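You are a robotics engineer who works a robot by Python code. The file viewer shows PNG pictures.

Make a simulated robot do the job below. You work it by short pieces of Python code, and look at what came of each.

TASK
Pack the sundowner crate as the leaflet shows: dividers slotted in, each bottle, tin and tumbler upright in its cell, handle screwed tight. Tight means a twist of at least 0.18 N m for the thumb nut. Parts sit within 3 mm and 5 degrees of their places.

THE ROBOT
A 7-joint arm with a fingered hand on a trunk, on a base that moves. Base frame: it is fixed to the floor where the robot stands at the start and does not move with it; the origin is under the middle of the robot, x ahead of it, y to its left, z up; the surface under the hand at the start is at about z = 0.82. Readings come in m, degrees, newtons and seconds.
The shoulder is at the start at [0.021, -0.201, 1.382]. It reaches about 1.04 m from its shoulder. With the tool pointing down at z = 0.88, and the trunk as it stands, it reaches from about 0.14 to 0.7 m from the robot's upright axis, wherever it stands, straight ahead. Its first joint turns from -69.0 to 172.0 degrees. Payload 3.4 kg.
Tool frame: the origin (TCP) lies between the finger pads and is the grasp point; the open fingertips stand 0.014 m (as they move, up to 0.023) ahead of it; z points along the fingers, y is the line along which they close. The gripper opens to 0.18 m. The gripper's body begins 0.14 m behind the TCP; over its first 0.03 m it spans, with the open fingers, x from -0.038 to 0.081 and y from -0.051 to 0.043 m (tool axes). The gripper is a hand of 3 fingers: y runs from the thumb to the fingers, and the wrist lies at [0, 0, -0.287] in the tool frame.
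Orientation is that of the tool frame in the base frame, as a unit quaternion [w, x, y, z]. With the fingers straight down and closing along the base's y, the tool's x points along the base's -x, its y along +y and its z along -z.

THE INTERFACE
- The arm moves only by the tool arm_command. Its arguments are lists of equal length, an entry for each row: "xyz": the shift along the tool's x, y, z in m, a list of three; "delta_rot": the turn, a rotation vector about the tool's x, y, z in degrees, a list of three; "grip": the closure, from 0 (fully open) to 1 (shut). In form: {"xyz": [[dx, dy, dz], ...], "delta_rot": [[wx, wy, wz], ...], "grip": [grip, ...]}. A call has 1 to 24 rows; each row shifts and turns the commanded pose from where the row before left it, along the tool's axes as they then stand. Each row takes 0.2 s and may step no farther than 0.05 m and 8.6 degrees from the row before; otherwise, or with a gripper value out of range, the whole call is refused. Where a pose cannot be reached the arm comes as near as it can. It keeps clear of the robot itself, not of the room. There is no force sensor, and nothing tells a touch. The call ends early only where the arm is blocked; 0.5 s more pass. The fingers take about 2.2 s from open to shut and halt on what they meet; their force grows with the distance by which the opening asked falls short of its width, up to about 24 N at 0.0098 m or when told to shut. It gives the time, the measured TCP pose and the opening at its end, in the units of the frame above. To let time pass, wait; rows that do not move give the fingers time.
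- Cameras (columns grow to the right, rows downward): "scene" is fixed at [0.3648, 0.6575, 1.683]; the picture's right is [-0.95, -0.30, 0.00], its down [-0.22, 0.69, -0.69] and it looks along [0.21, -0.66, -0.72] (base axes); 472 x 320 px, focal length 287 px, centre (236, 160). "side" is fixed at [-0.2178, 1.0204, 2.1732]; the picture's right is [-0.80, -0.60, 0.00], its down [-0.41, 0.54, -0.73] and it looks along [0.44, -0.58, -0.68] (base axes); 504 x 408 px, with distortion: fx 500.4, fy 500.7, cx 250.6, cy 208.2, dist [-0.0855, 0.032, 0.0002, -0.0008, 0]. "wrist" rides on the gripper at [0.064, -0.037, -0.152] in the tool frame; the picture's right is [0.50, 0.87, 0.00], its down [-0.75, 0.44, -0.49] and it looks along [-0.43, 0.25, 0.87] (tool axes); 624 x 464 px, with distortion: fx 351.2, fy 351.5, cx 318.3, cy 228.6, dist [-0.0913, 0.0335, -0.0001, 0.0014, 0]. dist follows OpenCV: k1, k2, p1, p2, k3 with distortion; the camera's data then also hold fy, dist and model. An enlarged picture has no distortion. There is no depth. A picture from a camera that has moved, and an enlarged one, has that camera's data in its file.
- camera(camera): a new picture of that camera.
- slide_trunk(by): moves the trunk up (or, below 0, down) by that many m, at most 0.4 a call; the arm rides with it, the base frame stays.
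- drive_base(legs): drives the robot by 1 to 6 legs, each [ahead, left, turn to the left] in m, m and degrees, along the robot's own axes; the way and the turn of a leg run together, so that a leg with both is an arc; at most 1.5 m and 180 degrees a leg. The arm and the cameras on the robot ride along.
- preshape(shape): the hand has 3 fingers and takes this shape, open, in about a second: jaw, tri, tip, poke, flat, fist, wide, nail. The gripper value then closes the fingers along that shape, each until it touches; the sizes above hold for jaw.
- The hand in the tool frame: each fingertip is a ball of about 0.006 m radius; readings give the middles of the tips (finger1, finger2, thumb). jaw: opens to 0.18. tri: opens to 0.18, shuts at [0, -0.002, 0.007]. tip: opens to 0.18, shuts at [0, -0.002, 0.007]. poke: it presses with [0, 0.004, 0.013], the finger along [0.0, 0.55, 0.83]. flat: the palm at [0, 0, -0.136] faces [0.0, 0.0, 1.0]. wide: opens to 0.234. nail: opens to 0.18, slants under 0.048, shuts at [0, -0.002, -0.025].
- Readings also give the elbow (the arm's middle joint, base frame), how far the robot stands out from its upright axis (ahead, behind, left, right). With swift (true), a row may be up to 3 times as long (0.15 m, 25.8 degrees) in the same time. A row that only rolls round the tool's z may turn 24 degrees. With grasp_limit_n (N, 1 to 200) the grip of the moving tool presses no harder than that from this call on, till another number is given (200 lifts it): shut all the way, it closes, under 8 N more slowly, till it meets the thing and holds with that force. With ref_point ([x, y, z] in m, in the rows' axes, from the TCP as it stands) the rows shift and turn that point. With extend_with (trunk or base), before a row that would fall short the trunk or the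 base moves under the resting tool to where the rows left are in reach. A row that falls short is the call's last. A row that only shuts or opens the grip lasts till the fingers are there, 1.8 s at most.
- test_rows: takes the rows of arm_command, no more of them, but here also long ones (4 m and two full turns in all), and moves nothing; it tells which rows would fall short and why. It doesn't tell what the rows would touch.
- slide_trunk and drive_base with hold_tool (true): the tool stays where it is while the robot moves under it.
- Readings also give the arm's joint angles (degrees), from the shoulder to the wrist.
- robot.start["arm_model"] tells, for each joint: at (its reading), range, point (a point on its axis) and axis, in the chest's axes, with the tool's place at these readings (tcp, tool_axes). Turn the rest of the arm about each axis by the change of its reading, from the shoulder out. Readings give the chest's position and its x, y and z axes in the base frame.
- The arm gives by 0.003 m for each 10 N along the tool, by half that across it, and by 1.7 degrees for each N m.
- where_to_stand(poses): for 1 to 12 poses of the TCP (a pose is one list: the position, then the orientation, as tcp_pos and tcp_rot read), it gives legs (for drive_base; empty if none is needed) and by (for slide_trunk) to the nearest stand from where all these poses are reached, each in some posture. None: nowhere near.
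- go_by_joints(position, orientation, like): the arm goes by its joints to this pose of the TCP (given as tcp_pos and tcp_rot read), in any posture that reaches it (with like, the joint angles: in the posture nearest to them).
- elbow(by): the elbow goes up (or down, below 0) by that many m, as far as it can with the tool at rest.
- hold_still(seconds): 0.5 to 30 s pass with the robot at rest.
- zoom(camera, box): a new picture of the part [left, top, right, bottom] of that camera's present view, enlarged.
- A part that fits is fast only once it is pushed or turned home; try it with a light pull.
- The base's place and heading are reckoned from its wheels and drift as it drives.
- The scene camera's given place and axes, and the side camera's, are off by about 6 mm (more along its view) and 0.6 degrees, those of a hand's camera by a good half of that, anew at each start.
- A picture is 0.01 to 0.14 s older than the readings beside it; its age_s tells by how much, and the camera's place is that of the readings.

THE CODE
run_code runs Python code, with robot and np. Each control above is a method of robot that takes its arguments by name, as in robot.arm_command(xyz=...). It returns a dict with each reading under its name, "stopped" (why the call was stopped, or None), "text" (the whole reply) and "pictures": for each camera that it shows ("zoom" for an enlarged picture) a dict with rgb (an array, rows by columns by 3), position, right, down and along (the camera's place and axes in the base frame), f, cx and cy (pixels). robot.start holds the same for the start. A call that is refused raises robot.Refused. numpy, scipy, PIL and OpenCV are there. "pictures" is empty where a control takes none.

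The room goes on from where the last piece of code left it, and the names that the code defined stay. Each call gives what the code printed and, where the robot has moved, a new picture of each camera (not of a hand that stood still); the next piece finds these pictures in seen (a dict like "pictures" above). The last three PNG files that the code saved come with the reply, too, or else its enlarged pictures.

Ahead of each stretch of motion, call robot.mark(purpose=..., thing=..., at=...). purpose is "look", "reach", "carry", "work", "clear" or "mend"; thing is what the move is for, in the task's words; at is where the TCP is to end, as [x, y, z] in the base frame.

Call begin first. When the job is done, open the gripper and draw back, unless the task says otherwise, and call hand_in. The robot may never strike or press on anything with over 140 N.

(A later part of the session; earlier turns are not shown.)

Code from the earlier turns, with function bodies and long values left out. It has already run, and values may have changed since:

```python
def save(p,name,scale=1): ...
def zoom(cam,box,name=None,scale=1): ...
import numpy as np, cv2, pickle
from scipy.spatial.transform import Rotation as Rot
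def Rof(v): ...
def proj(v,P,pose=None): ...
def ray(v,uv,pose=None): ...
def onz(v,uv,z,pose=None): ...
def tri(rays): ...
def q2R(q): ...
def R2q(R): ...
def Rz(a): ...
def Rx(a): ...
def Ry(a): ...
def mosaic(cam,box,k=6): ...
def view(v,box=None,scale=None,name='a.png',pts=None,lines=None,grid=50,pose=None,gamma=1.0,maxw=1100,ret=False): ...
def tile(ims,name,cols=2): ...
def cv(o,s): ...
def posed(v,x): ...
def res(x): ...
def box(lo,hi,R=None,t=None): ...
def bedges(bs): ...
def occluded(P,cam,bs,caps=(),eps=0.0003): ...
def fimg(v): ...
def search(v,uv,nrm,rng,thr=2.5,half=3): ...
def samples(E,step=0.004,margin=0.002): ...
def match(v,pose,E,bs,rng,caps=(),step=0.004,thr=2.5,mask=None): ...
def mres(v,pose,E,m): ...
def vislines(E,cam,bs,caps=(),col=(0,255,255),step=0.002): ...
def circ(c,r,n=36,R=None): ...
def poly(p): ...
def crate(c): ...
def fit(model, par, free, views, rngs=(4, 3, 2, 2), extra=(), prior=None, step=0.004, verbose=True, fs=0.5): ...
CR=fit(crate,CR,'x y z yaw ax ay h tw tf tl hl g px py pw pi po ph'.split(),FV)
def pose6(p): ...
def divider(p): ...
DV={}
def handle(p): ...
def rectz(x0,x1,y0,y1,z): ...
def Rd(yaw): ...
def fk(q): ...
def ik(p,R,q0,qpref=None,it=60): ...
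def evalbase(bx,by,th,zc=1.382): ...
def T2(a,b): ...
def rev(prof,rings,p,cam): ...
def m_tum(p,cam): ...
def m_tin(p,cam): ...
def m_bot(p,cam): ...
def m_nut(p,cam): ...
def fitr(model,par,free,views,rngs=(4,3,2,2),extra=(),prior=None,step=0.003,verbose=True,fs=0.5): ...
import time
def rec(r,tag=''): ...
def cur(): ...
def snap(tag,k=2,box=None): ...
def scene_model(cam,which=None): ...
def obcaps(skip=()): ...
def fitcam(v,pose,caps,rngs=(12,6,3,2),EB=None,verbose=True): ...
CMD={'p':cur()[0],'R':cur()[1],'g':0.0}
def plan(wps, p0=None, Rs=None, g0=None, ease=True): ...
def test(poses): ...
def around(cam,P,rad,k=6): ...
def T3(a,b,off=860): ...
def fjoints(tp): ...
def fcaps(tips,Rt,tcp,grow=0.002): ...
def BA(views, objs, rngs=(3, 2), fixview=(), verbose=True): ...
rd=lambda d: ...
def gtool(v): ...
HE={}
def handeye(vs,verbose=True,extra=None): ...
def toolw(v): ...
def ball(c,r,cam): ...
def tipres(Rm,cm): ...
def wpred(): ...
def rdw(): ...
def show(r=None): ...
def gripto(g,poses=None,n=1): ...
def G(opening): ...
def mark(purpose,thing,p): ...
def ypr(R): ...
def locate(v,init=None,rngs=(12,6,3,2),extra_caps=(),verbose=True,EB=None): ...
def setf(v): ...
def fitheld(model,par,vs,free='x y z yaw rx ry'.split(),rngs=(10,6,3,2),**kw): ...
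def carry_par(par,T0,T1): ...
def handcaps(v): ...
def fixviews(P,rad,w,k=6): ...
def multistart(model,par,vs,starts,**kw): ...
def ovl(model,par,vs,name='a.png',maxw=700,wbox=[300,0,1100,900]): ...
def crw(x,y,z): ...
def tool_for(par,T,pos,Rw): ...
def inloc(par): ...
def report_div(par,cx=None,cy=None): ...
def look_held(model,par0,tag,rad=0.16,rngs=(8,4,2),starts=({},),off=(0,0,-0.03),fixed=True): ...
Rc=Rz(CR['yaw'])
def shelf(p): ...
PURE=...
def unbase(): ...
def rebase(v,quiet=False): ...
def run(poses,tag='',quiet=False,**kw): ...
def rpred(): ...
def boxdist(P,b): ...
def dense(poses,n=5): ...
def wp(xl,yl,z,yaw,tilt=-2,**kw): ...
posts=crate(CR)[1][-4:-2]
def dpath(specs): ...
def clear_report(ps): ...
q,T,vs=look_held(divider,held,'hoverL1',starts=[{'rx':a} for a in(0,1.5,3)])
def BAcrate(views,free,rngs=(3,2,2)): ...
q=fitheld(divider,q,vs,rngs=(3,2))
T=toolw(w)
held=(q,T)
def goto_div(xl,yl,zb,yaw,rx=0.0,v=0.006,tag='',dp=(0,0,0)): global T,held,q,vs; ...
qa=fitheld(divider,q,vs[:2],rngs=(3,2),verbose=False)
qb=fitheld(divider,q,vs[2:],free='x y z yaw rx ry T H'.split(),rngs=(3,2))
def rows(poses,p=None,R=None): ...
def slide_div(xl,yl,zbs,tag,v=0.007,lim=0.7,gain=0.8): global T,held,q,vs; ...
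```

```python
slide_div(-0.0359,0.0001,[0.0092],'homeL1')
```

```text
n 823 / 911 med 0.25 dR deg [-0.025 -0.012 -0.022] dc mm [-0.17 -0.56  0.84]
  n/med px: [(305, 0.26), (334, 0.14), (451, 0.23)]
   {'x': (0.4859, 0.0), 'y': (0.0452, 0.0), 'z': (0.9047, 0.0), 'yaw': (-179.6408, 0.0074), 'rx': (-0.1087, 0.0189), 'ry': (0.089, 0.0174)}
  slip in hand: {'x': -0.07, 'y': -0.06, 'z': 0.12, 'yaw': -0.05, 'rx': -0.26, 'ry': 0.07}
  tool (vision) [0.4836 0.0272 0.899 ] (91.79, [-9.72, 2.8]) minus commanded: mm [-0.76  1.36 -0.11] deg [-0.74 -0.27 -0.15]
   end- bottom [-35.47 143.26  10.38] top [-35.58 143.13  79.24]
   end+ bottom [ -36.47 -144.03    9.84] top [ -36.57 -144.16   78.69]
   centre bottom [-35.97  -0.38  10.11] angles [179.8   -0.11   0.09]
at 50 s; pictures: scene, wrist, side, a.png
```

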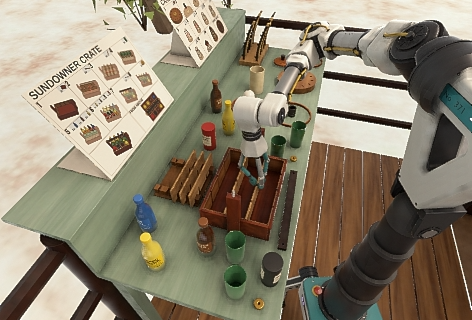

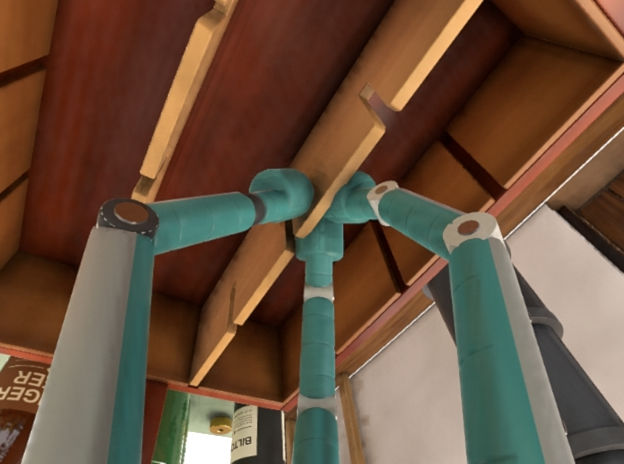

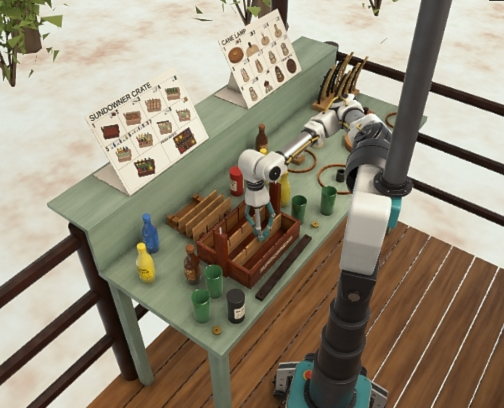

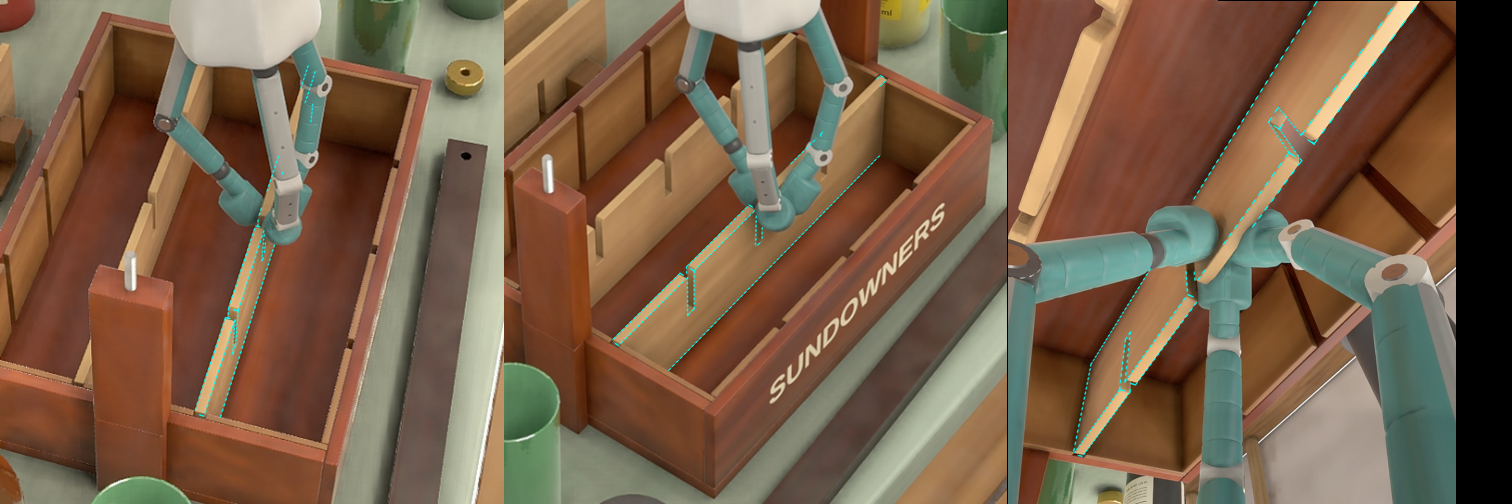

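```python
DV['L1']={**q,'held':False}
def grasp_div(n,yaw=90):
    d=DV[n]; Rg=Rd(yaw+d['yaw']); tip=pose6(d)[1]+[0,0,-0.011]
    return tip+Rg@[0,0.004,-0.007],Rg
p0=CMD['p'].copy()
mark('clear','long divider',p0+[0,0,0.04])
ps=[(p0+[0,0.0005,0.0002],CMD['R'],1.0)]; ps+=gripto(G(0.0215),ps)
r=run(ps,'relL1',quiet=True); unbase(); p0=CMD['p'].copy()
pg,Rg=grasp_div('S3'); mark('reach','short divider',pg)
ps=plan([dict(p=p0+[0.003,0,0.05],v=0.035,b=0.025),dict(p=pg+[-0.02,0,0.055],R=Rg,b=0.025),dict(p=pg+[0,0,0.026],v=0.025)])
r=run(ps,'aboveS3')
w=snap('aboveS3',2); locate(w,rngs=(10,5,3,2)); rebase(w)
vs=fixviews(crw(0,0,0.06),0.16,w)
for n in('L1','L2'):
    DV[n]['held']=True; q4=fitheld(divider,DV[n],vs+[w],rngs=(3,2)); report_div(q4); DV[n]={**q4,'held':False}
```

```text
t 54.2 tcp(world) [0.6894 0.0467 0.9216] yaw/tilt (90.75, [-0.16, -0.32]) open 0.0203 stopped None
  q [55.0, 53.8, -69.5, 102.7, 68.4, -86.4, -114.8] tips [[0.0151, 0.0087, 0.0079], [-0.0143, 0.0083, 0.0073], [0.0, -0.0175, 0.0069]] chest z 1.3801
  rows 8 read-commanded mm [-0.49 -0.98 -0.81] deg [-0.32  0.16  0.22]
 n 1361 / 1414 med 0.44 dR deg [-0.443  0.322  0.145] dc mm [-0.37  1.81 -0.89]
  tool (vision) [0.6885 0.0482 0.9212] (90.68, [-0.32, -0.44]) minus commanded: mm [-1.36  0.57 -1.19] deg [-0.44  0.32  0.14]
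  n/med px: [(532, 0.14), (498, 0.1), (86, 0.19)]
   {'x': (0.486, 0.0), 'y': (0.0453, 0.0001), 'z': (0.9048, 0.0), 'yaw': (-179.4956, 0.0084), 'rx': (-0.0562, 0.0168), 'ry': (-0.0267, 0.022)}
   end- bottom [-35.87 143.27  10.31] top [-35.84 143.2   79.17]
   end+ bottom [ -36.14 -144.03   10.03] top [ -36.11 -144.09   78.89]
   centre bottom [-36.01  -0.38  10.17] angles [179.95  -0.06  -0.03]
  n/med px: [(391, 0.14), (451, 0.2), (383, 0.61)]
   {'x': (0.5577, 0.0), 'y': (0.0466, 0.0), 'z': (0.9045, 0.0), 'yaw': (0.5701, 0.0106), 'rx': (0.1319, 0.0188), 'ry': (-0.0682, 0.0335)}
   end- bottom [  35.85 -143.31    9.76] top [  35.77 -143.47   78.39]
   end+ bottom [ 35.79 144.04  10.42] top [ 35.71 143.88  79.05]
   centre bottom [35.82  0.37 10.09] angles [ 0.01  0.13 -0.07]
at 54 s; pictures: scene, wrist, side, 580_zoom.png, 581_zoom.png, 582_zoom.png
```

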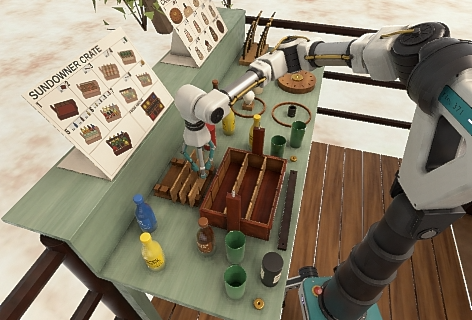

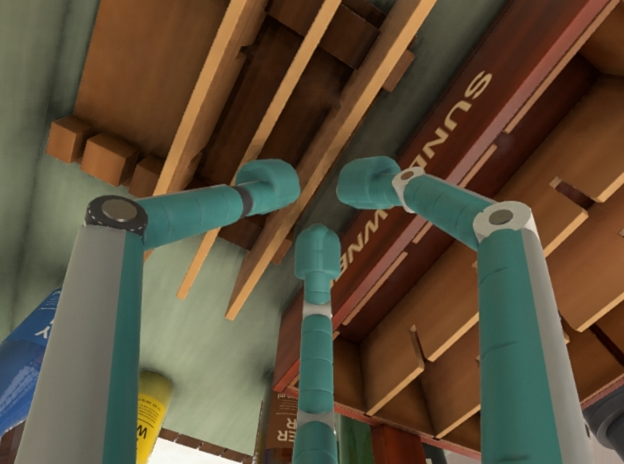

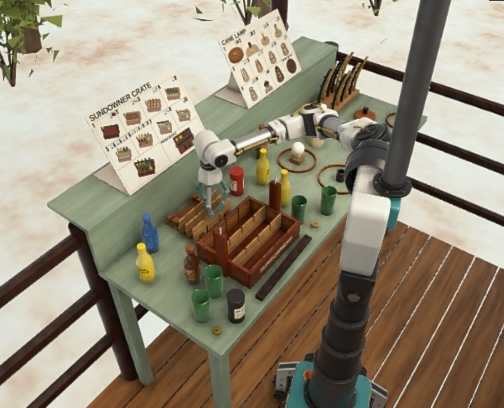

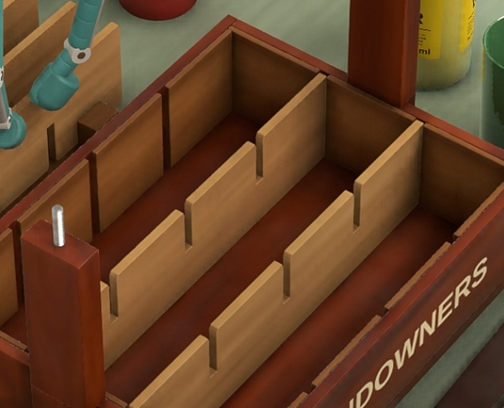

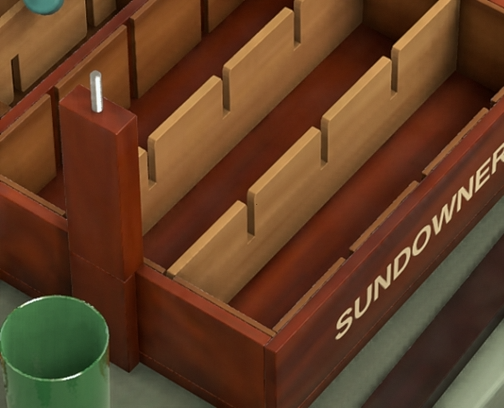

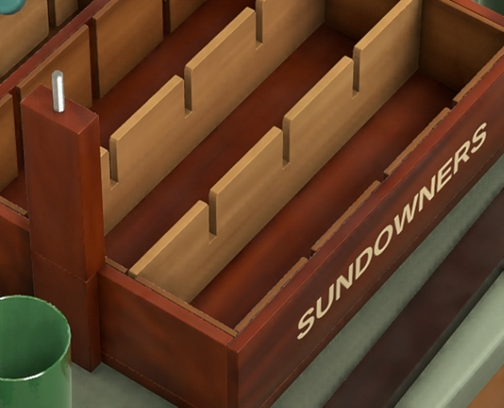

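```python
vs=fixviews([0.73,0.048,0.87],0.13,w)
for n in('S1','S2','S3'):
    DV[n]['held']=True; q4=fitheld(divider,DV[n],vs,rngs=(3,2)); DV[n]={**q4,'held':False}
locate(w,init=w['pose'],rngs=(4,3,2)); rebase(w)
def pick_short(n,yl):
    global q,T,vs,held
    pg,Rg=grasp_div(n)
    ps=plan([dict(p=pg+[0,0,0.012],R=Rg,v=0.012,b=0.003),dict(p=pg,v=0.008)]); ps+=gripto(1.0,ps)
    r=run(ps,'close'+n)
    assert max(abs(t[0]) for t in r['fingertips'])<0.012 and r['fingertips'][2][1]<-0.008, 'grip?'
    DV[n]['held']=True; par=dict(DV[n]); par['x']-=0.0008; held=(par,(pg,Rg))
    pT,RT=tool_for(*held,crw(0,yl,CR['h']+0.0688+0.011),Rz(CR['yaw']-90))
    mark('carry','short divider',pT-[0,0,0.08])
    ps=plan([dict(p=pg+[-0.0005,0,0.008],v=0.008,b=0.002),dict(p=pg+[-0.0005,0,0.033],v=0.014,b=0.005),dict(p=pg+[-0.0005,0,0.092],v=0.035,b=0.012),dict(p=pT+[0.004,0,0.008],R=RT,b=0.004),dict(p=pT,v=0.008)])
    clear=[]
    for p,R,g in dense(ps,2):
        Rq,t=pose6(carry_par(*held,(p,R))); P=t+np.array([[0,s*0.1076,z] for s in np.linspace(-1,1,9) for z in(0,-0.069)])@Rq.T
        clear.append(min(boxdist(P,b).min() for b in posts))
    print('post clearance',min(clear),len(ps)); assert min(clear)>0.015
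    r=run(ps,'hover'+n)
    q,T,vs=look_held(divider,held,'hover'+n,starts=[{'ry':a} for a in(-2,0,2)],rad=0.13); held=(q,T)
    report_div(q); ovl(divider,q,vs,maxw=560)
pick_short('S3',0.0)
```

```text
n/med px: [(358, 0.13), (265, 0.11)]
   {'x': (0.7617, 0.0001), 'y': (0.0485, 0.0001), 'z': (0.9008, 0.0001), 'yaw': (0.6178, 0.0212), 'rx': (0.1174, 0.0465), 'ry': (-0.0331, 0.0591)}
  n/med px: [(334, 0.08), (256, 0.09)]
   {'x': (0.7278, 0.0001), 'y': (0.0479, 0.0001), 'z': (0.9008, 0.0001), 'yaw': (0.6047, 0.0228), 'rx': (0.1067, 0.0475), 'ry': (-0.1552, 0.0437)}
  n/med px: [(298, 0.12), (388, 0.14)]
   {'x': (0.6937, 0.0001), 'y': (0.048, 0.0001), 'z': (0.901, 0.0001), 'yaw': (0.5787, 0.0192), 'rx': (0.0779, 0.0439), 'ry': (-0.1489, 0.0358)}
 n 1367 / 1418 med 0.47 dR deg [0.005 0.015 0.024] dc mm [-0.03  0.08 -0.14]
  tool (vision) [0.6884 0.0483 0.9211] (90.7, [-0.34, -0.44]) minus commanded: mm [-1.46  0.64 -1.31] deg [-0.44  0.34  0.17]
t 56.4 tcp(world) [0.6919 0.0496 0.8979] yaw/tilt (90.1, [0.4, 0.09]) open 0.0023 stopped None
  q [53.1, 53.0, -70.2, 101.0, 66.1, -83.5, -114.7] tips [[0.0042, 0.0028, 0.0069], [-0.0033, 0.0042, 0.0071], [0.0006, -0.0083, 0.0073]] chest z 1.3801
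  rows 5 read-commanded mm [ 0.74  2.29 -0.43] deg [-0.35 -0.06 -0.31]
post clearance 0.061857728918027974 18
t 60.6 tcp(world) [0.525  0.0505 0.9794] yaw/tilt (0.31, [0.23, 0.81]) open 0.0036 stopped None
  q [43.6, 65.1, -61.3, 137.1, 66.7, -92.8, -4.0] tips [[0.0043, 0.0053, 0.0067], [-0.0035, 0.0054, 0.007], [0.0005, -0.0076, 0.0063]] chest z 1.3819
  rows 18 read-commanded mm [ 1.63  1.81 -2.62] deg [ 0.22  0.03 -0.08]
 n 1425 / 2073 med 0.48 dR deg [0.84 0.03 0.09] dc mm [ 2.1  -2.24 -0.59]
  n/med px: [(408, 0.19), (388, 0.15), (311, 0.16)]
   {'x': (0.522, 0.0), 'y': (0.0483, 0.0), 'z': (0.9826, 0.0), 'yaw': (-88.4642, 0.0073), 'rx': (0.7107, 0.0176), 'ry': (-0.2718, 0.0165)}
  slip in hand: {'x': -1.94, 'y': 2.23, 'z': -1.93, 'yaw': 0.89, 'rx': 0.73, 'ry': -1.11}
  tool (vision) [0.5238 0.0499 0.9803] (0.56, [-0.02, 0.89]) minus commanded: mm [ 0.41  1.27 -1.69] deg [0.3  0.28 0.17]
   end- bottom [-106.73    0.06   86.36] top [-107.59    0.37  155.54]
   end+ bottom [108.55   3.73  89.03] top [107.69   4.04 158.21]
   centre bottom [ 0.91  1.89 87.69] angles [-89.02   0.71  -0.27]
at 61 s; pictures: scene, wrist, side, a.png
```

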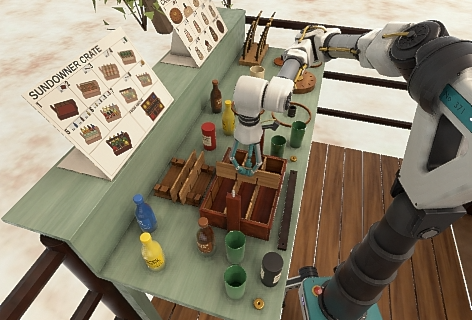

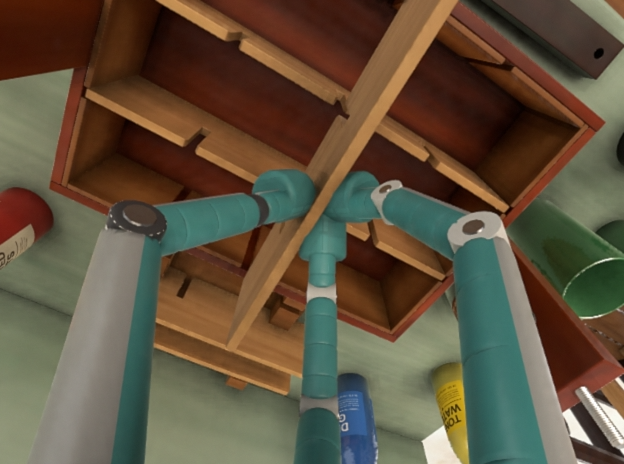

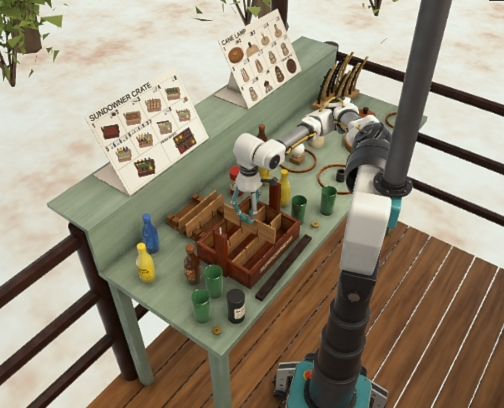

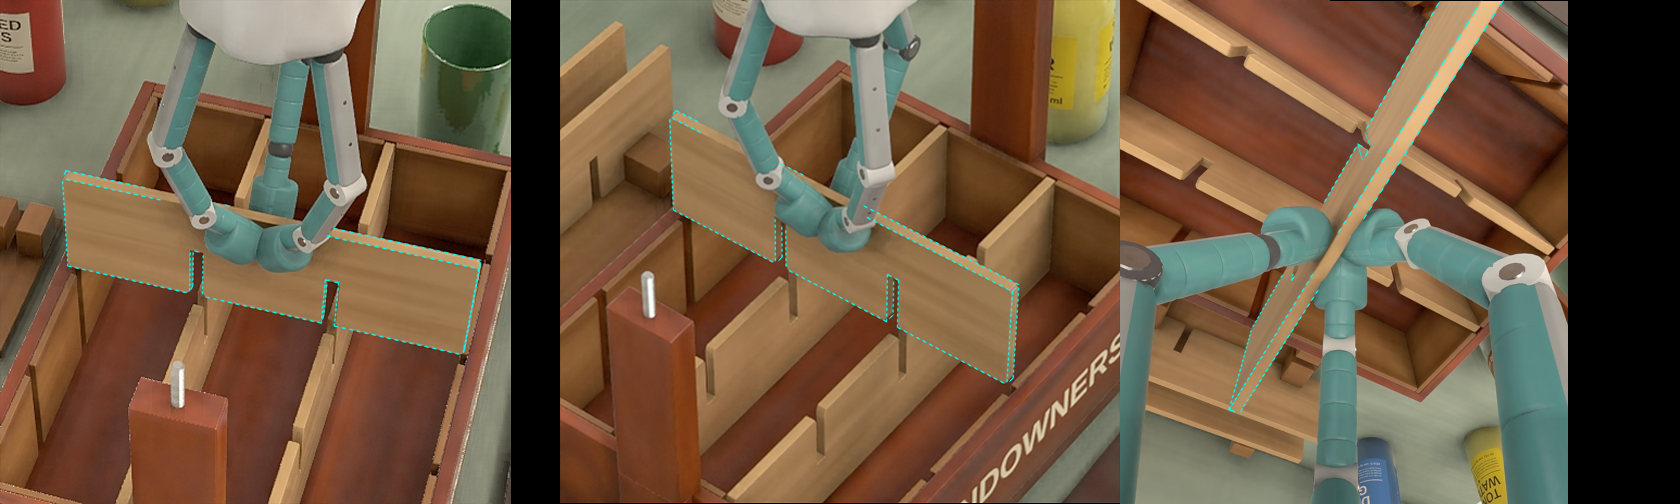

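```python
w=vs[2]; oth=[b for n in DV for b in divider(q if DV[n].get('held') else DV[n])[1]]
vv=fixviews(crw(0,0,0.08),0.2,w)
c2=fit(crate,CR,'x y z yaw'.split(),[(v,v['pose'],v['caps']) for v in vv],extra=oth)
pc=fitcam(w,w['pose'],w['caps'],(4,3,2),EB=(crate(CR)[0],crate(CR)[1]+oth))
E,B=scene_model(None); B=B+list(divider(q)[1])
view(w,[0,0,1350,900],name='a.png',pose=w['pose'],lines=vislines(E,w['pose'][1],B,w['caps']),scale=1.25,gamma=0.7,grid=0)
```

```text
n/med px: [(1312, 0.26), (1321, 0.23)]
   {'x': (0.5219, 0.0), 'y': (0.046, 0.0), 'z': (0.8257, 0.0), 'yaw': (0.5485, 0.0053)}
 n 1019 / 1119 med 0.32 dR deg [-0.116 -0.073 -0.044] dc mm [ 0.06  1.4  -0.82]
at 61 s; pictures: a.png
```

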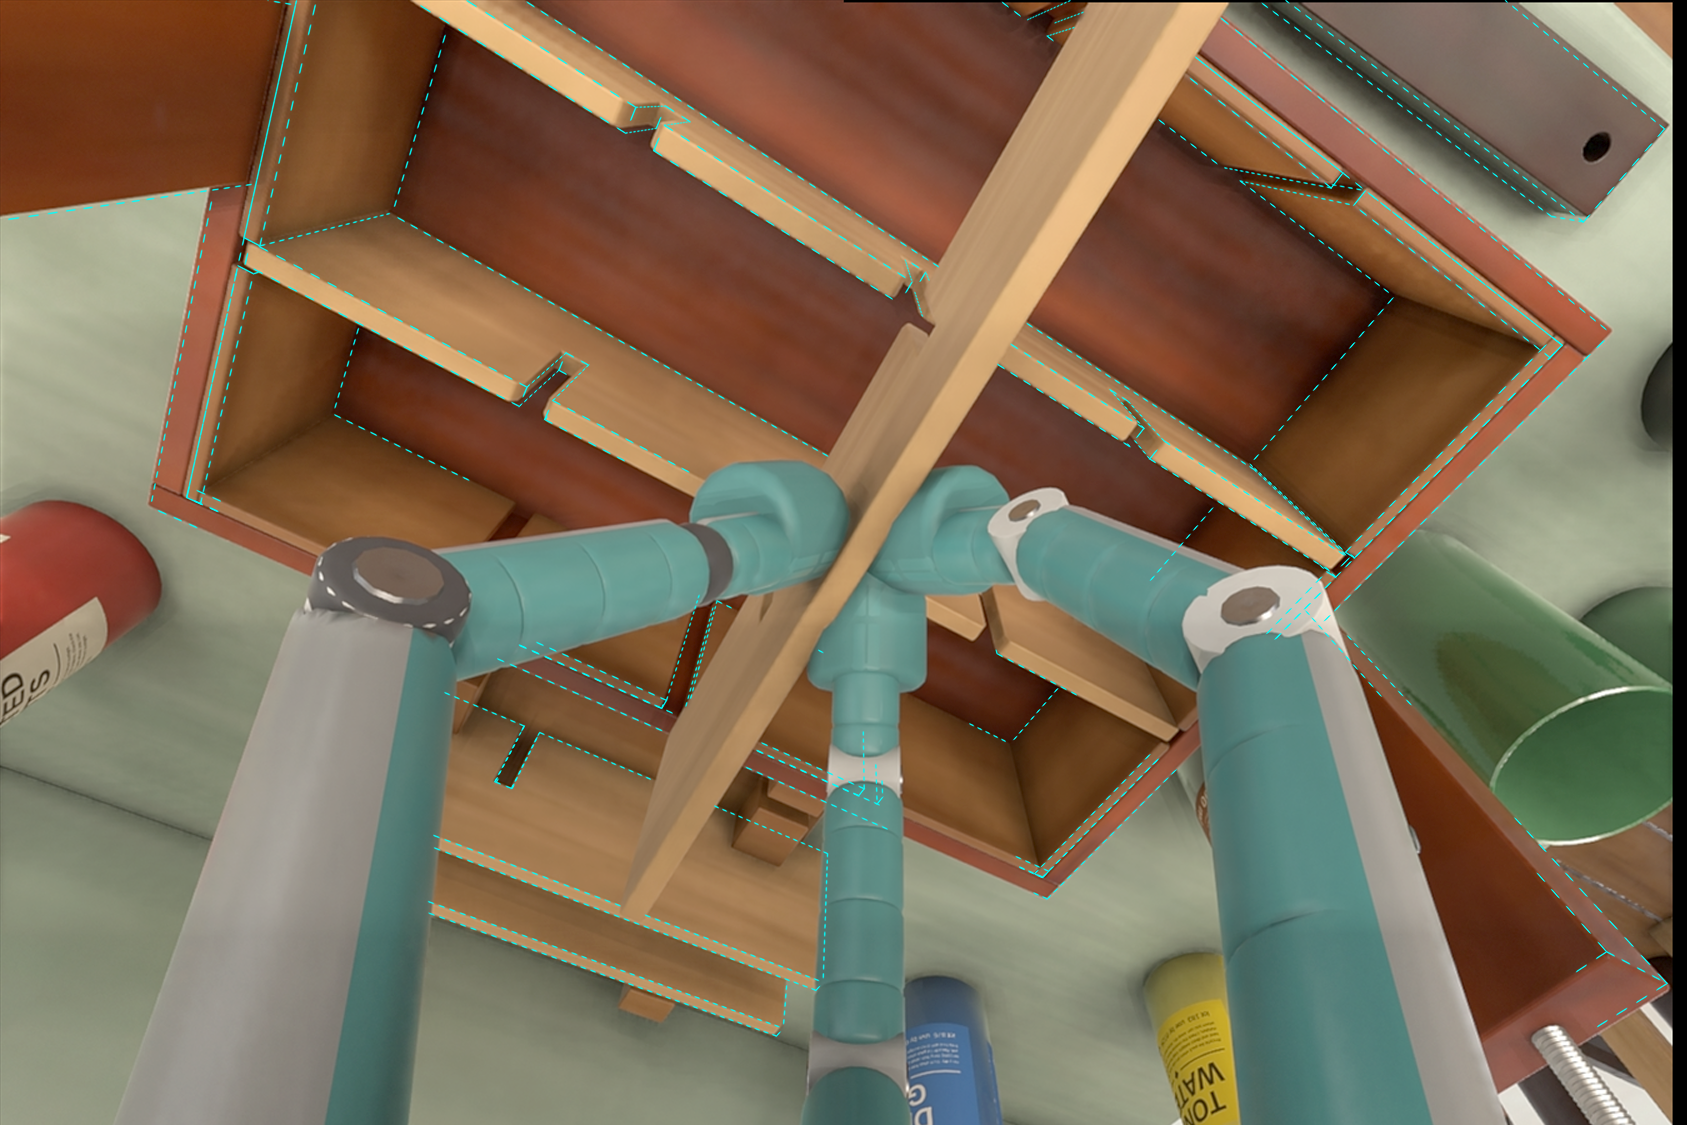

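```python
def inliers(v,pose,EB,caps):
    m=match(v,pose,EB[0],EB[1],2,caps,step=0.003); r=np.abs(mres(v,pose,EB[0],m))
    return float(np.exp(-0.5*(r/0.6)**2).sum()),m['nvis']
def locate(v,init=None,rngs=(10,5,3,2),extra_caps=(),verbose=True,EB=None,multi=True):
    ps=init or wpred(); Rt_=ps[0]@HE['Rm'].T; pt_=ps[1]-Rt_@HE['cm']; k=v['f']/702
    EB=EB or scene_model(None)
    v['caps']=fcaps(v['tips'],Rt_,pt_)+obcaps()+list(extra_caps)
    best=fitcam(v,ps,v['caps'],[x*k for x in rngs],EB=EB,verbose=False); bs,nv=inliers(v,best,EB,v['caps'])
    if multi and bs<0.72*nv:
        c0=best
        for s0 in [rpred()]+[(c0[0],c0[1]+np.array(d)*0.0018) for d in((1,0,0),(-1,0,0),(0,1,0),(0,-1,0),(0,0,1),(0,0,-1))]:
            c=fitcam(v,s0,v['caps'],[x*k for x in(5,3,3,2,2)],EB=EB,verbose=False); s,n=inliers(v,c,EB,v['caps'])
            if s>bs: best,bs,nv=c,s,n
            if bs>0.72*nv: break
    v['pose']=best; setf(v); v['caps']=v['fcaps']+obcaps()+list(extra_caps)
    if verbose: print('  wrist fit score %.2f of %d'%(bs/max(nv,1),nv))
    return best
t0=time.time()
locate(w,init=w['pose'],EB=(E,B)); print(time.time()-t0)
print(inliers(w,pc,(E,B),w['caps']))
q=fitheld(divider,q,vs,rngs=(5,3,2)); T=toolw(w); rebase(w); held=(q,T); report_div(q)
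qa=fitheld(divider,q,vs[:2],rngs=(3,2),verbose=False); report_div(qa)
view(w,[0,0,1350,900],name='a.png',pose=w['pose'],lines=vislines(E,w['pose'][1],B,w['caps']),scale=1.1,gamma=0.7,grid=0)
```

```text
wrist fit score 0.70 of 2081
14.23695683479309
(1293.7102584706004, 2070)
  n/med px: [(419, 0.16), (388, 0.11), (321, 0.1)]
   {'x': (0.5215, 0.0), 'y': (0.0492, 0.0), 'z': (0.9837, 0.0), 'yaw': (-88.5028, 0.0067), 'rx': (0.6512, 0.0171), 'ry': (-0.3267, 0.0156)}
  tool (vision) [0.5238 0.0513 0.9794] (0.45, [0.15, 0.68]) minus commanded: mm [ 0.42  2.63 -2.54] deg [0.09 0.11 0.06]
   end- bottom [-107.27    0.97   87.52] top [-108.07    1.35  156.7 ]
   end+ bottom [108.02   4.49  89.96] top [107.22   4.88 159.14]
   centre bottom [ 0.37  2.73 88.74] angles [-89.06   0.65  -0.33]
   end- bottom [-107.48    1.46   88.11] top [-108.2     1.83  157.29]
   end+ bottom [107.81   4.79  90.34] top [107.09   5.16 159.52]
   centre bottom [ 0.16  3.12 89.23] angles [-89.11   0.59  -0.32]
at 61 s; pictures: a.png
```

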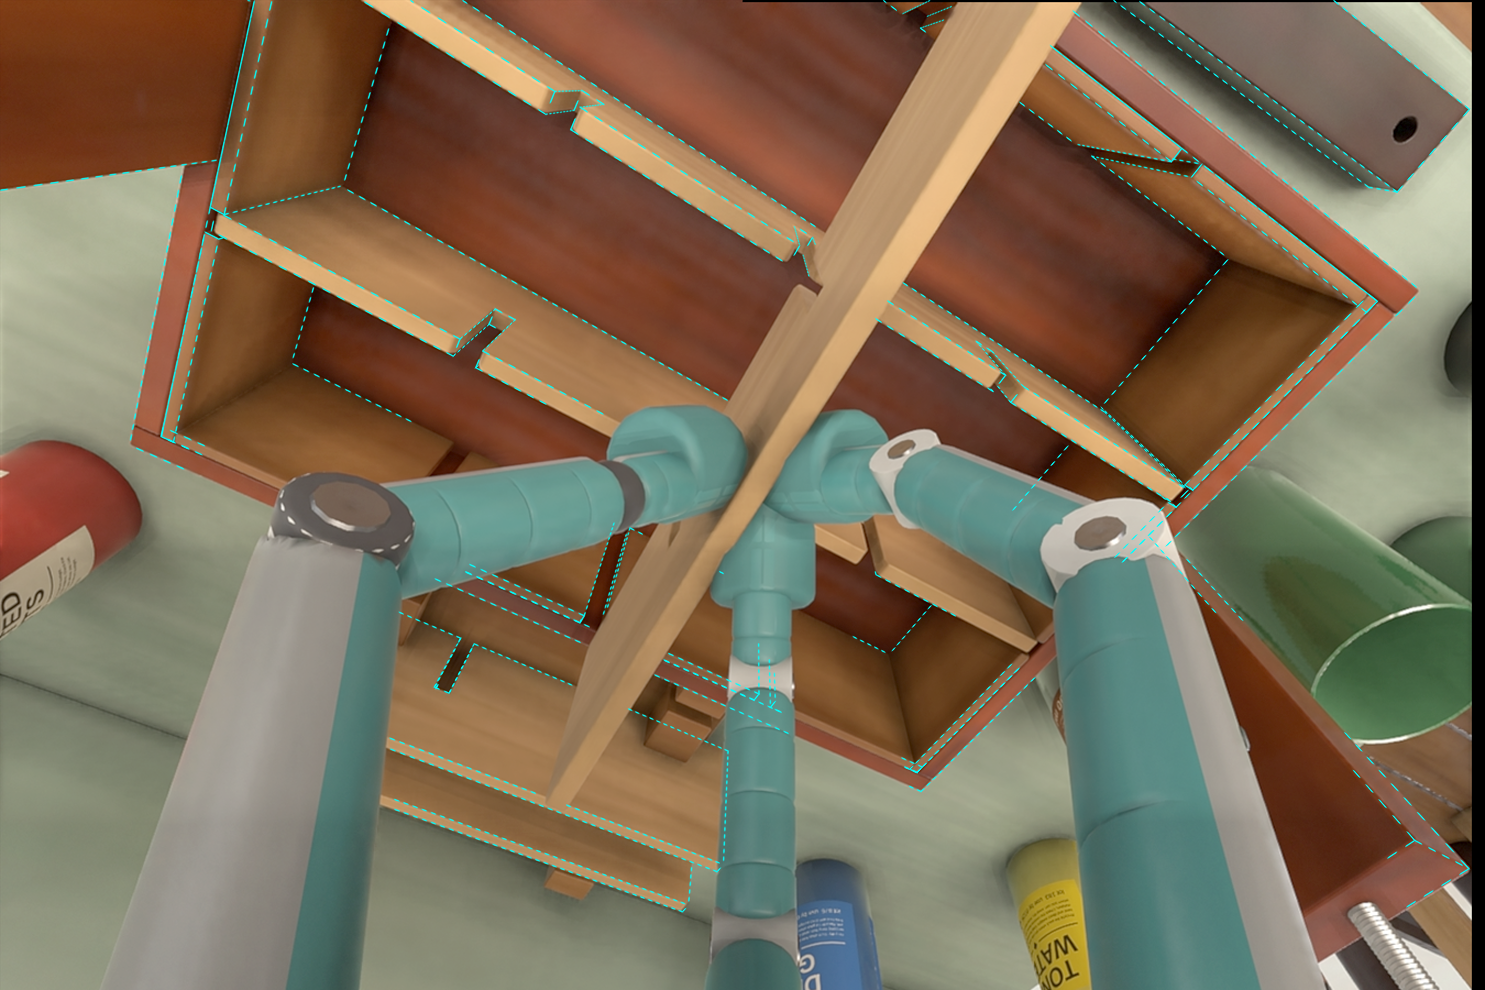

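```python
import inspect
def locate(v,init=None,rngs=(10,5,3,2),extra_caps=(),verbose=True,EB=None,multi=True,thr=0.66):
    ps=init or wpred(); Rt_=ps[0]@HE['Rm'].T; pt_=ps[1]-Rt_@HE['cm']; k=v['f']/702
    EB=EB or scene_model(None)
    v['caps']=fcaps(v['tips'],Rt_,pt_)+obcaps()+list(extra_caps)
    best=fitcam(v,ps,v['caps'],[x*k for x in rngs],EB=EB,verbose=False); bs,nv=inliers(v,best,EB,v['caps'])
    if multi and bs<thr*nv:
        c0=best
        for s0 in [rpred()]+[(c0[0],c0[1]+np.array(d)*0.0018) for d in((1,0,0),(-1,0,0),(0,1,0),(0,-1,0),(0,0,1),(0,0,-1))]:
            c=fitcam(v,s0,v['caps'],[x*k for x in(5,3,3,2,2)],EB=EB,verbose=False); s,n=inliers(v,c,EB,v['caps'])
            if s>bs: best,bs,nv=c,s,n
            if bs>thr*nv: break
    v['pose']=best; setf(v); v['caps']=v['fcaps']+obcaps()+list(extra_caps); v['score']=bs/max(nv,1)
    if verbose: print('  wrist fit score %.2f of %d'%(bs/max(nv,1),nv))
    return best
def look_held(model,par0,tag,rad=0.14,rngs=(8,4,2),starts=({},),off=(0,0,-0.03),fixed=True):
    w=snap(tag,2)
    par=carry_par(par0[0],par0[1],(CMD['p'],CMD['R']))
    E,B=scene_model(None)
    locate(w,rngs=(10,5,3,2),EB=(E,B+list(model(par)[1])))
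    T=toolw(w); par=carry_par(par0[0],par0[1],T)
    vs=(fixviews(pose6(par)[1]+off,rad,w) if fixed else [])+[w]
    q=multistart(model,par,vs,list(starts),rngs=rngs) if len(starts)>1 else fitheld(model,par,vs,rngs=rngs,verbose=False)
    locate(w,init=w['pose'],rngs=(3,2),EB=(E,B+list(model(q)[1])),verbose=False,multi=False)
    q=fitheld(model,q,vs,rngs=(3,2)); T=toolw(w)
    print('  slip in hand:',{k:round(float((q[k]-par[k])*(1000 if k in 'xyz' else 1)),2) for k in 'x y z yaw rx ry'.split()})
    rebase(w); return q,T,vs
goto_div(0,0,0.0810,-90,tag='rimS3')
```

```text
wrist fit score 0.71 of 2107
  n/med px: [(417, 0.12), (386, 0.1), (324, 0.12)]
   {'x': (0.5221, 0.0), 'y': (0.0459, 0.0), 'z': (0.9764, 0.0), 'yaw': (-89.5505, 0.0069), 'rx': (-0.1002, 0.0172), 'ry': (-0.4951, 0.0157)}
  slip in hand: {'x': 0.02, 'y': 0.02, 'z': -0.06, 'yaw': 0.01, 'rx': -0.01, 'ry': -0.02}
  tool (vision) [0.5244 0.0479 0.9722] (-0.61, [-0.57, 0.52]) minus commanded: mm [ 0.58  2.41 -2.  ] deg [-0.38  0.19 -0.05]
   end- bottom [-107.61   -0.56   81.69] top [-107.49    0.04  150.87]
   end+ bottom [107.72  -0.97  81.31] top [107.84  -0.37 150.49]
   centre bottom [ 0.05 -0.76 81.5 ] angles [-90.11  -0.1   -0.5 ]
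at 61 s; pictures: scene, wrist, side, a.png
```

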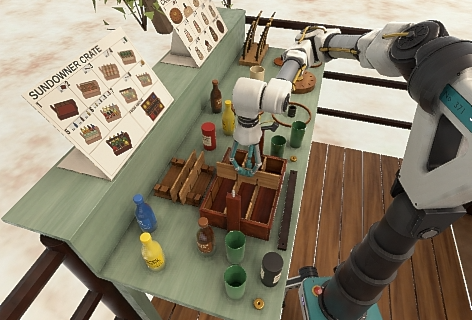

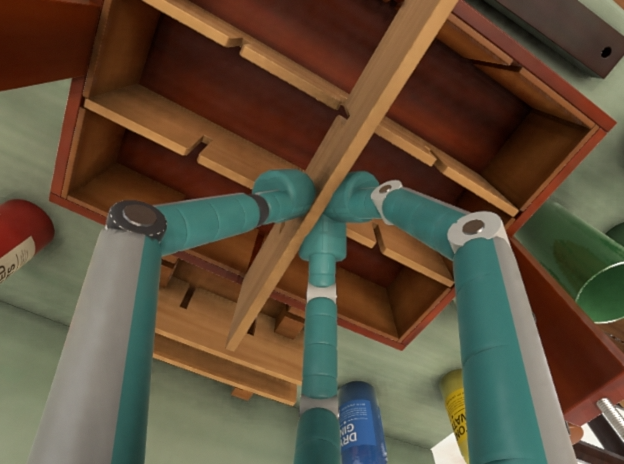

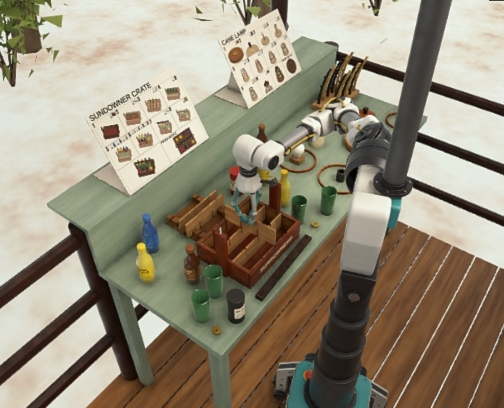

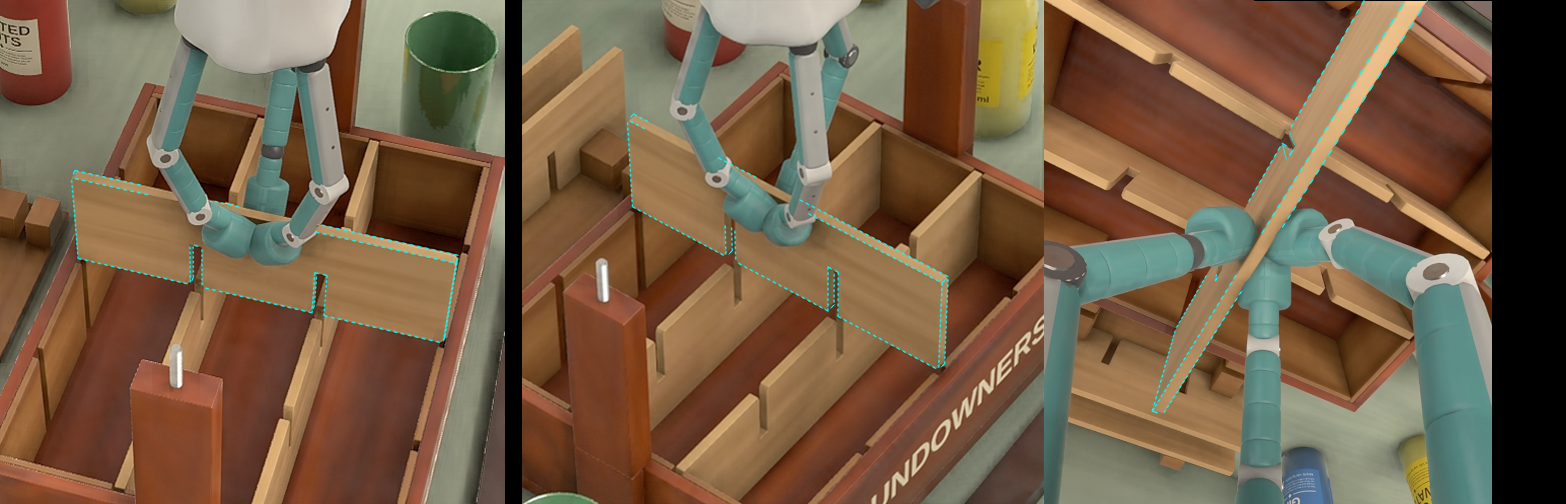

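```python
def div_err(xl,yl):
    R,t=inloc(held[0]); L=held[0]['L']/2; H=held[0]['H']; ax=R[:,1]; n=np.array([ax[1],-ax[0],0])
    c=np.array([xl,yl,0]); u=np.array([0,1.,0]) if held[0]['long'] else np.array([1.,0,0]); nn=np.array([u[1],u[0],0])
    ends=[R@[0,s*L,-H]+t-c for s in(-1,1)]
    return max(abs(e@nn) for e in ends),abs(((ends[0]+ends[1])/2)@u)
def trim(xl,yl,zb,tag,gain=0.8,yaw=-90,v=0.005):
    global q,T,vs,held
    R,t=inloc(held[0]); H=held[0]['H']; b=R@[0,0,-H]+t
    dy=(yaw-Rot.from_matrix(R).as_euler('ZXY',degrees=True)[0]+180)%360-180
    d=np.array([gain*(xl-b[0]),gain*(yl-b[1]),zb-b[2]])
    r=run(plan([dict(p=CMD['p']+Rc@d,R=Rz(dy*gain)@CMD['R'],v=v)]),tag,quiet=True)
    q,T,vs=look_held(divider,held,tag); held=(q,T); report_div(q)
trim(0,0,0.0800,'rimS3b')
e=div_err(0,0); print(e)
if e[0]<0.0005 and e[1]<0.0006:
    mark('work','short divider',crw(0,0.003,0.075))
    trim(0,0,0.066,'inS3',gain=0.5)
ovl(divider,q,vs,maxw=560)
```

```text
wrist fit score 0.71 of 2110
  n/med px: [(412, 0.13), (385, 0.1), (322, 0.12)]
   {'x': (0.5211, 0.0), 'y': (0.0463, 0.0), 'z': (0.9747, 0.0), 'yaw': (-89.6253, 0.0069), 'rx': (-0.0356, 0.0174), 'ry': (-0.5028, 0.0158)}
  slip in hand: {'x': -0.03, 'y': -0.01, 'z': 0.05, 'yaw': -0.0, 'rx': 0.04, 'ry': 0.0}
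  tool (vision) [0.5234 0.0484 0.9705] (-0.68, [-0.55, 0.51]) minus commanded: mm [-0.32  2.21 -2.28] deg [-0.39  0.17 -0.21]
   end- bottom [-108.51   -0.01   79.84] top [-108.46    0.6   149.02]
   end+ bottom [106.82  -0.7   79.7 ] top [106.87  -0.09 148.89]
   centre bottom [-0.84 -0.35 79.77] angles [-90.18  -0.04  -0.5 ]
(np.float64(0.0006987871661073467), np.float64(0.0008437958738946177))
at 62 s; pictures: scene, wrist, side, a.png
```

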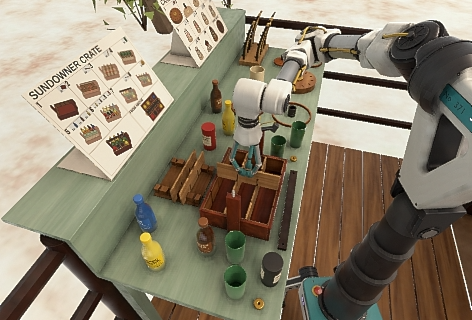

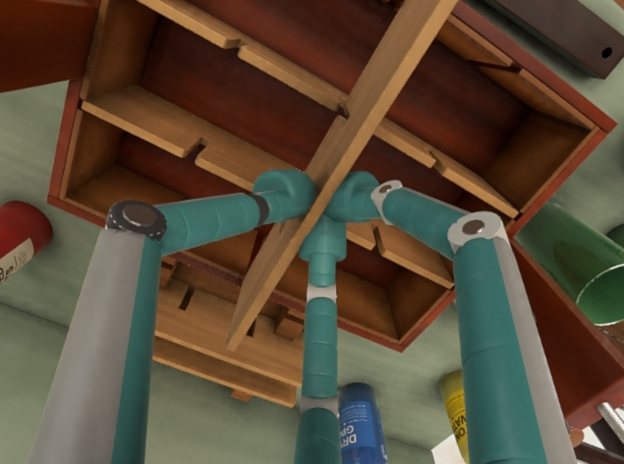

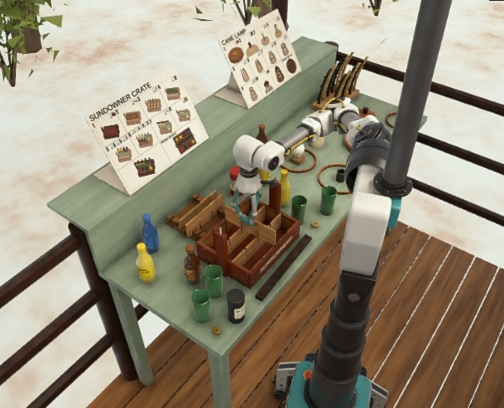

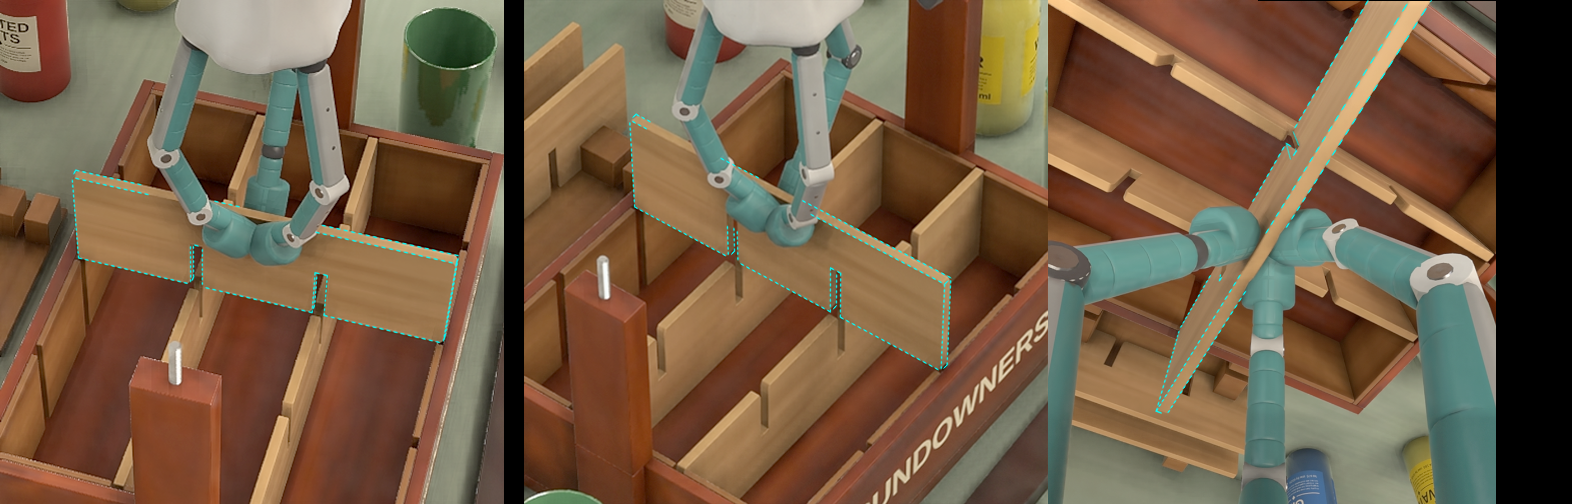

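```python
mark('work','short divider',crw(0,0.003,0.075))
ps=plan([dict(p=CMD['p']+Rc@[0.0005,0.0003,-0.0003],R=Rz(0.2)@CMD['R'],v=0.003)],ease=False); ps+=plan([dict(p=ps[-1][0]+[0,0,-0.008],v=0.003)],p0=ps[-1][0],Rs=ps[-1][1])
r=run(ps,'inS3',quiet=True)
q,T,vs=look_held(divider,held,'inS3'); held=(q,T); report_div(q); ovl(divider,q,vs,maxw=560)
```

```text
wrist fit score 0.70 of 2112
  n/med px: [(402, 0.12), (369, 0.09), (322, 0.13)]
   {'x': (0.5213, 0.0), 'y': (0.0461, 0.0), 'z': (0.9665, 0.0), 'yaw': (-89.4192, 0.007), 'rx': (-0.3487, 0.0178), 'ry': (-0.2763, 0.0158)}
  slip in hand: {'x': 0.03, 'y': -0.01, 'z': -0.02, 'yaw': -0.31, 'rx': -0.21, 'ry': 0.17}
  tool (vision) [0.5235 0.0481 0.9623] (-0.16, [-0.66, 0.56]) minus commanded: mm [-0.71  1.65 -2.14] deg [-0.34  0.28  0.1 ]
   end- bottom [-108.74   -0.41   72.25] top [-108.31   -0.08  141.44]
   end+ bottom [106.59  -0.33  70.94] top [107.01   0.01 140.13]
   centre bottom [-1.07 -0.37 71.6 ] angles [-89.98  -0.35  -0.28]
at 63 s; pictures: scene, wrist, side, a.png
```

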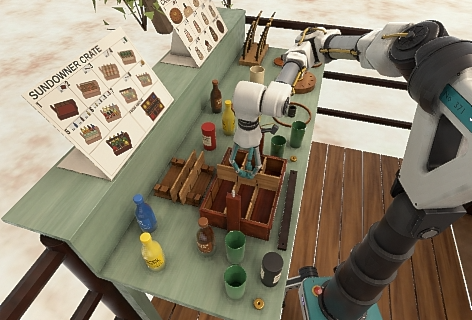

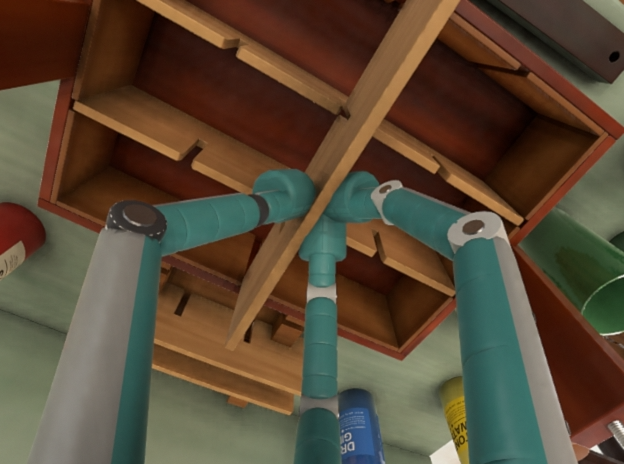

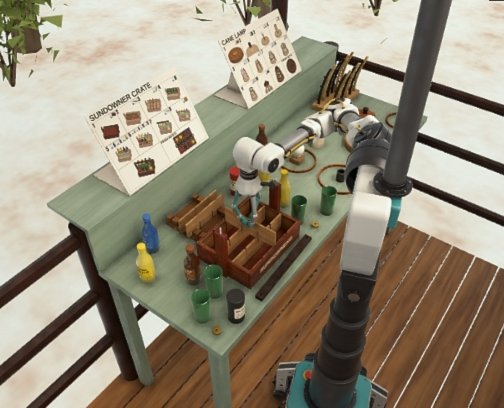

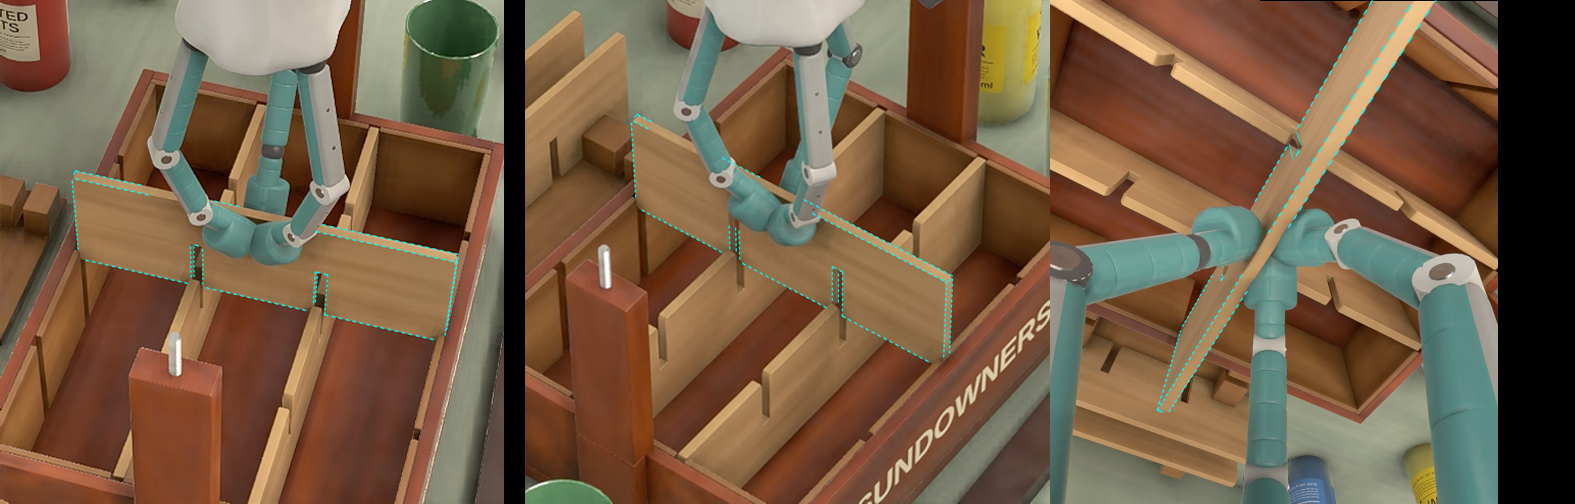

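```python
def shift_down(dx,dy,dz,tag,v=0.007):
    global q,T,vs,held
    p1=CMD['p']+Rc@[dx,dy,0]
    ps=[(p1,CMD['R'],1.0)]+plan([dict(p=p1+[0,0,dz],v=v)],p0=p1)
    r=run(ps,tag,quiet=True)
    q,T,vs=look_held(divider,held,tag,rngs=(10,5,2)); held=(q,T); report_div(q)
shift_down(0.001,0.0002,-0.008,'slideS3',v=0.004)
ovl(divider,q,vs,maxw=560)
```

```text
wrist fit score 0.67 of 2084
  n/med px: [(388, 0.12), (344, 0.13), (313, 0.12)]
   {'x': (0.5225, 0.0), 'y': (0.0468, 0.0), 'z': (0.9593, 0.0), 'yaw': (-89.2567, 0.0069), 'rx': (-0.1832, 0.0179), 'ry': (-0.5651, 0.0161)}
  slip in hand: {'x': -0.02, 'y': 0.02, 'z': 0.07, 'yaw': 0.17, 'rx': 0.15, 'ry': -0.23}
  tool (vision) [0.5248 0.0489 0.955 ] (-0.17, [-0.64, 0.5]) minus commanded: mm [-0.46  2.19 -1.44] deg [-0.4   0.26  0.1 ]
   end- bottom [-107.3    -0.29   64.71] top [-107.08    0.39  133.89]
   end+ bottom [108.03   0.4   64.02] top [108.25   1.08 133.2 ]
   centre bottom [ 0.36  0.05 64.37] angles [-89.81  -0.18  -0.57]
at 65 s; pictures: scene, wrist, side, a.png
```

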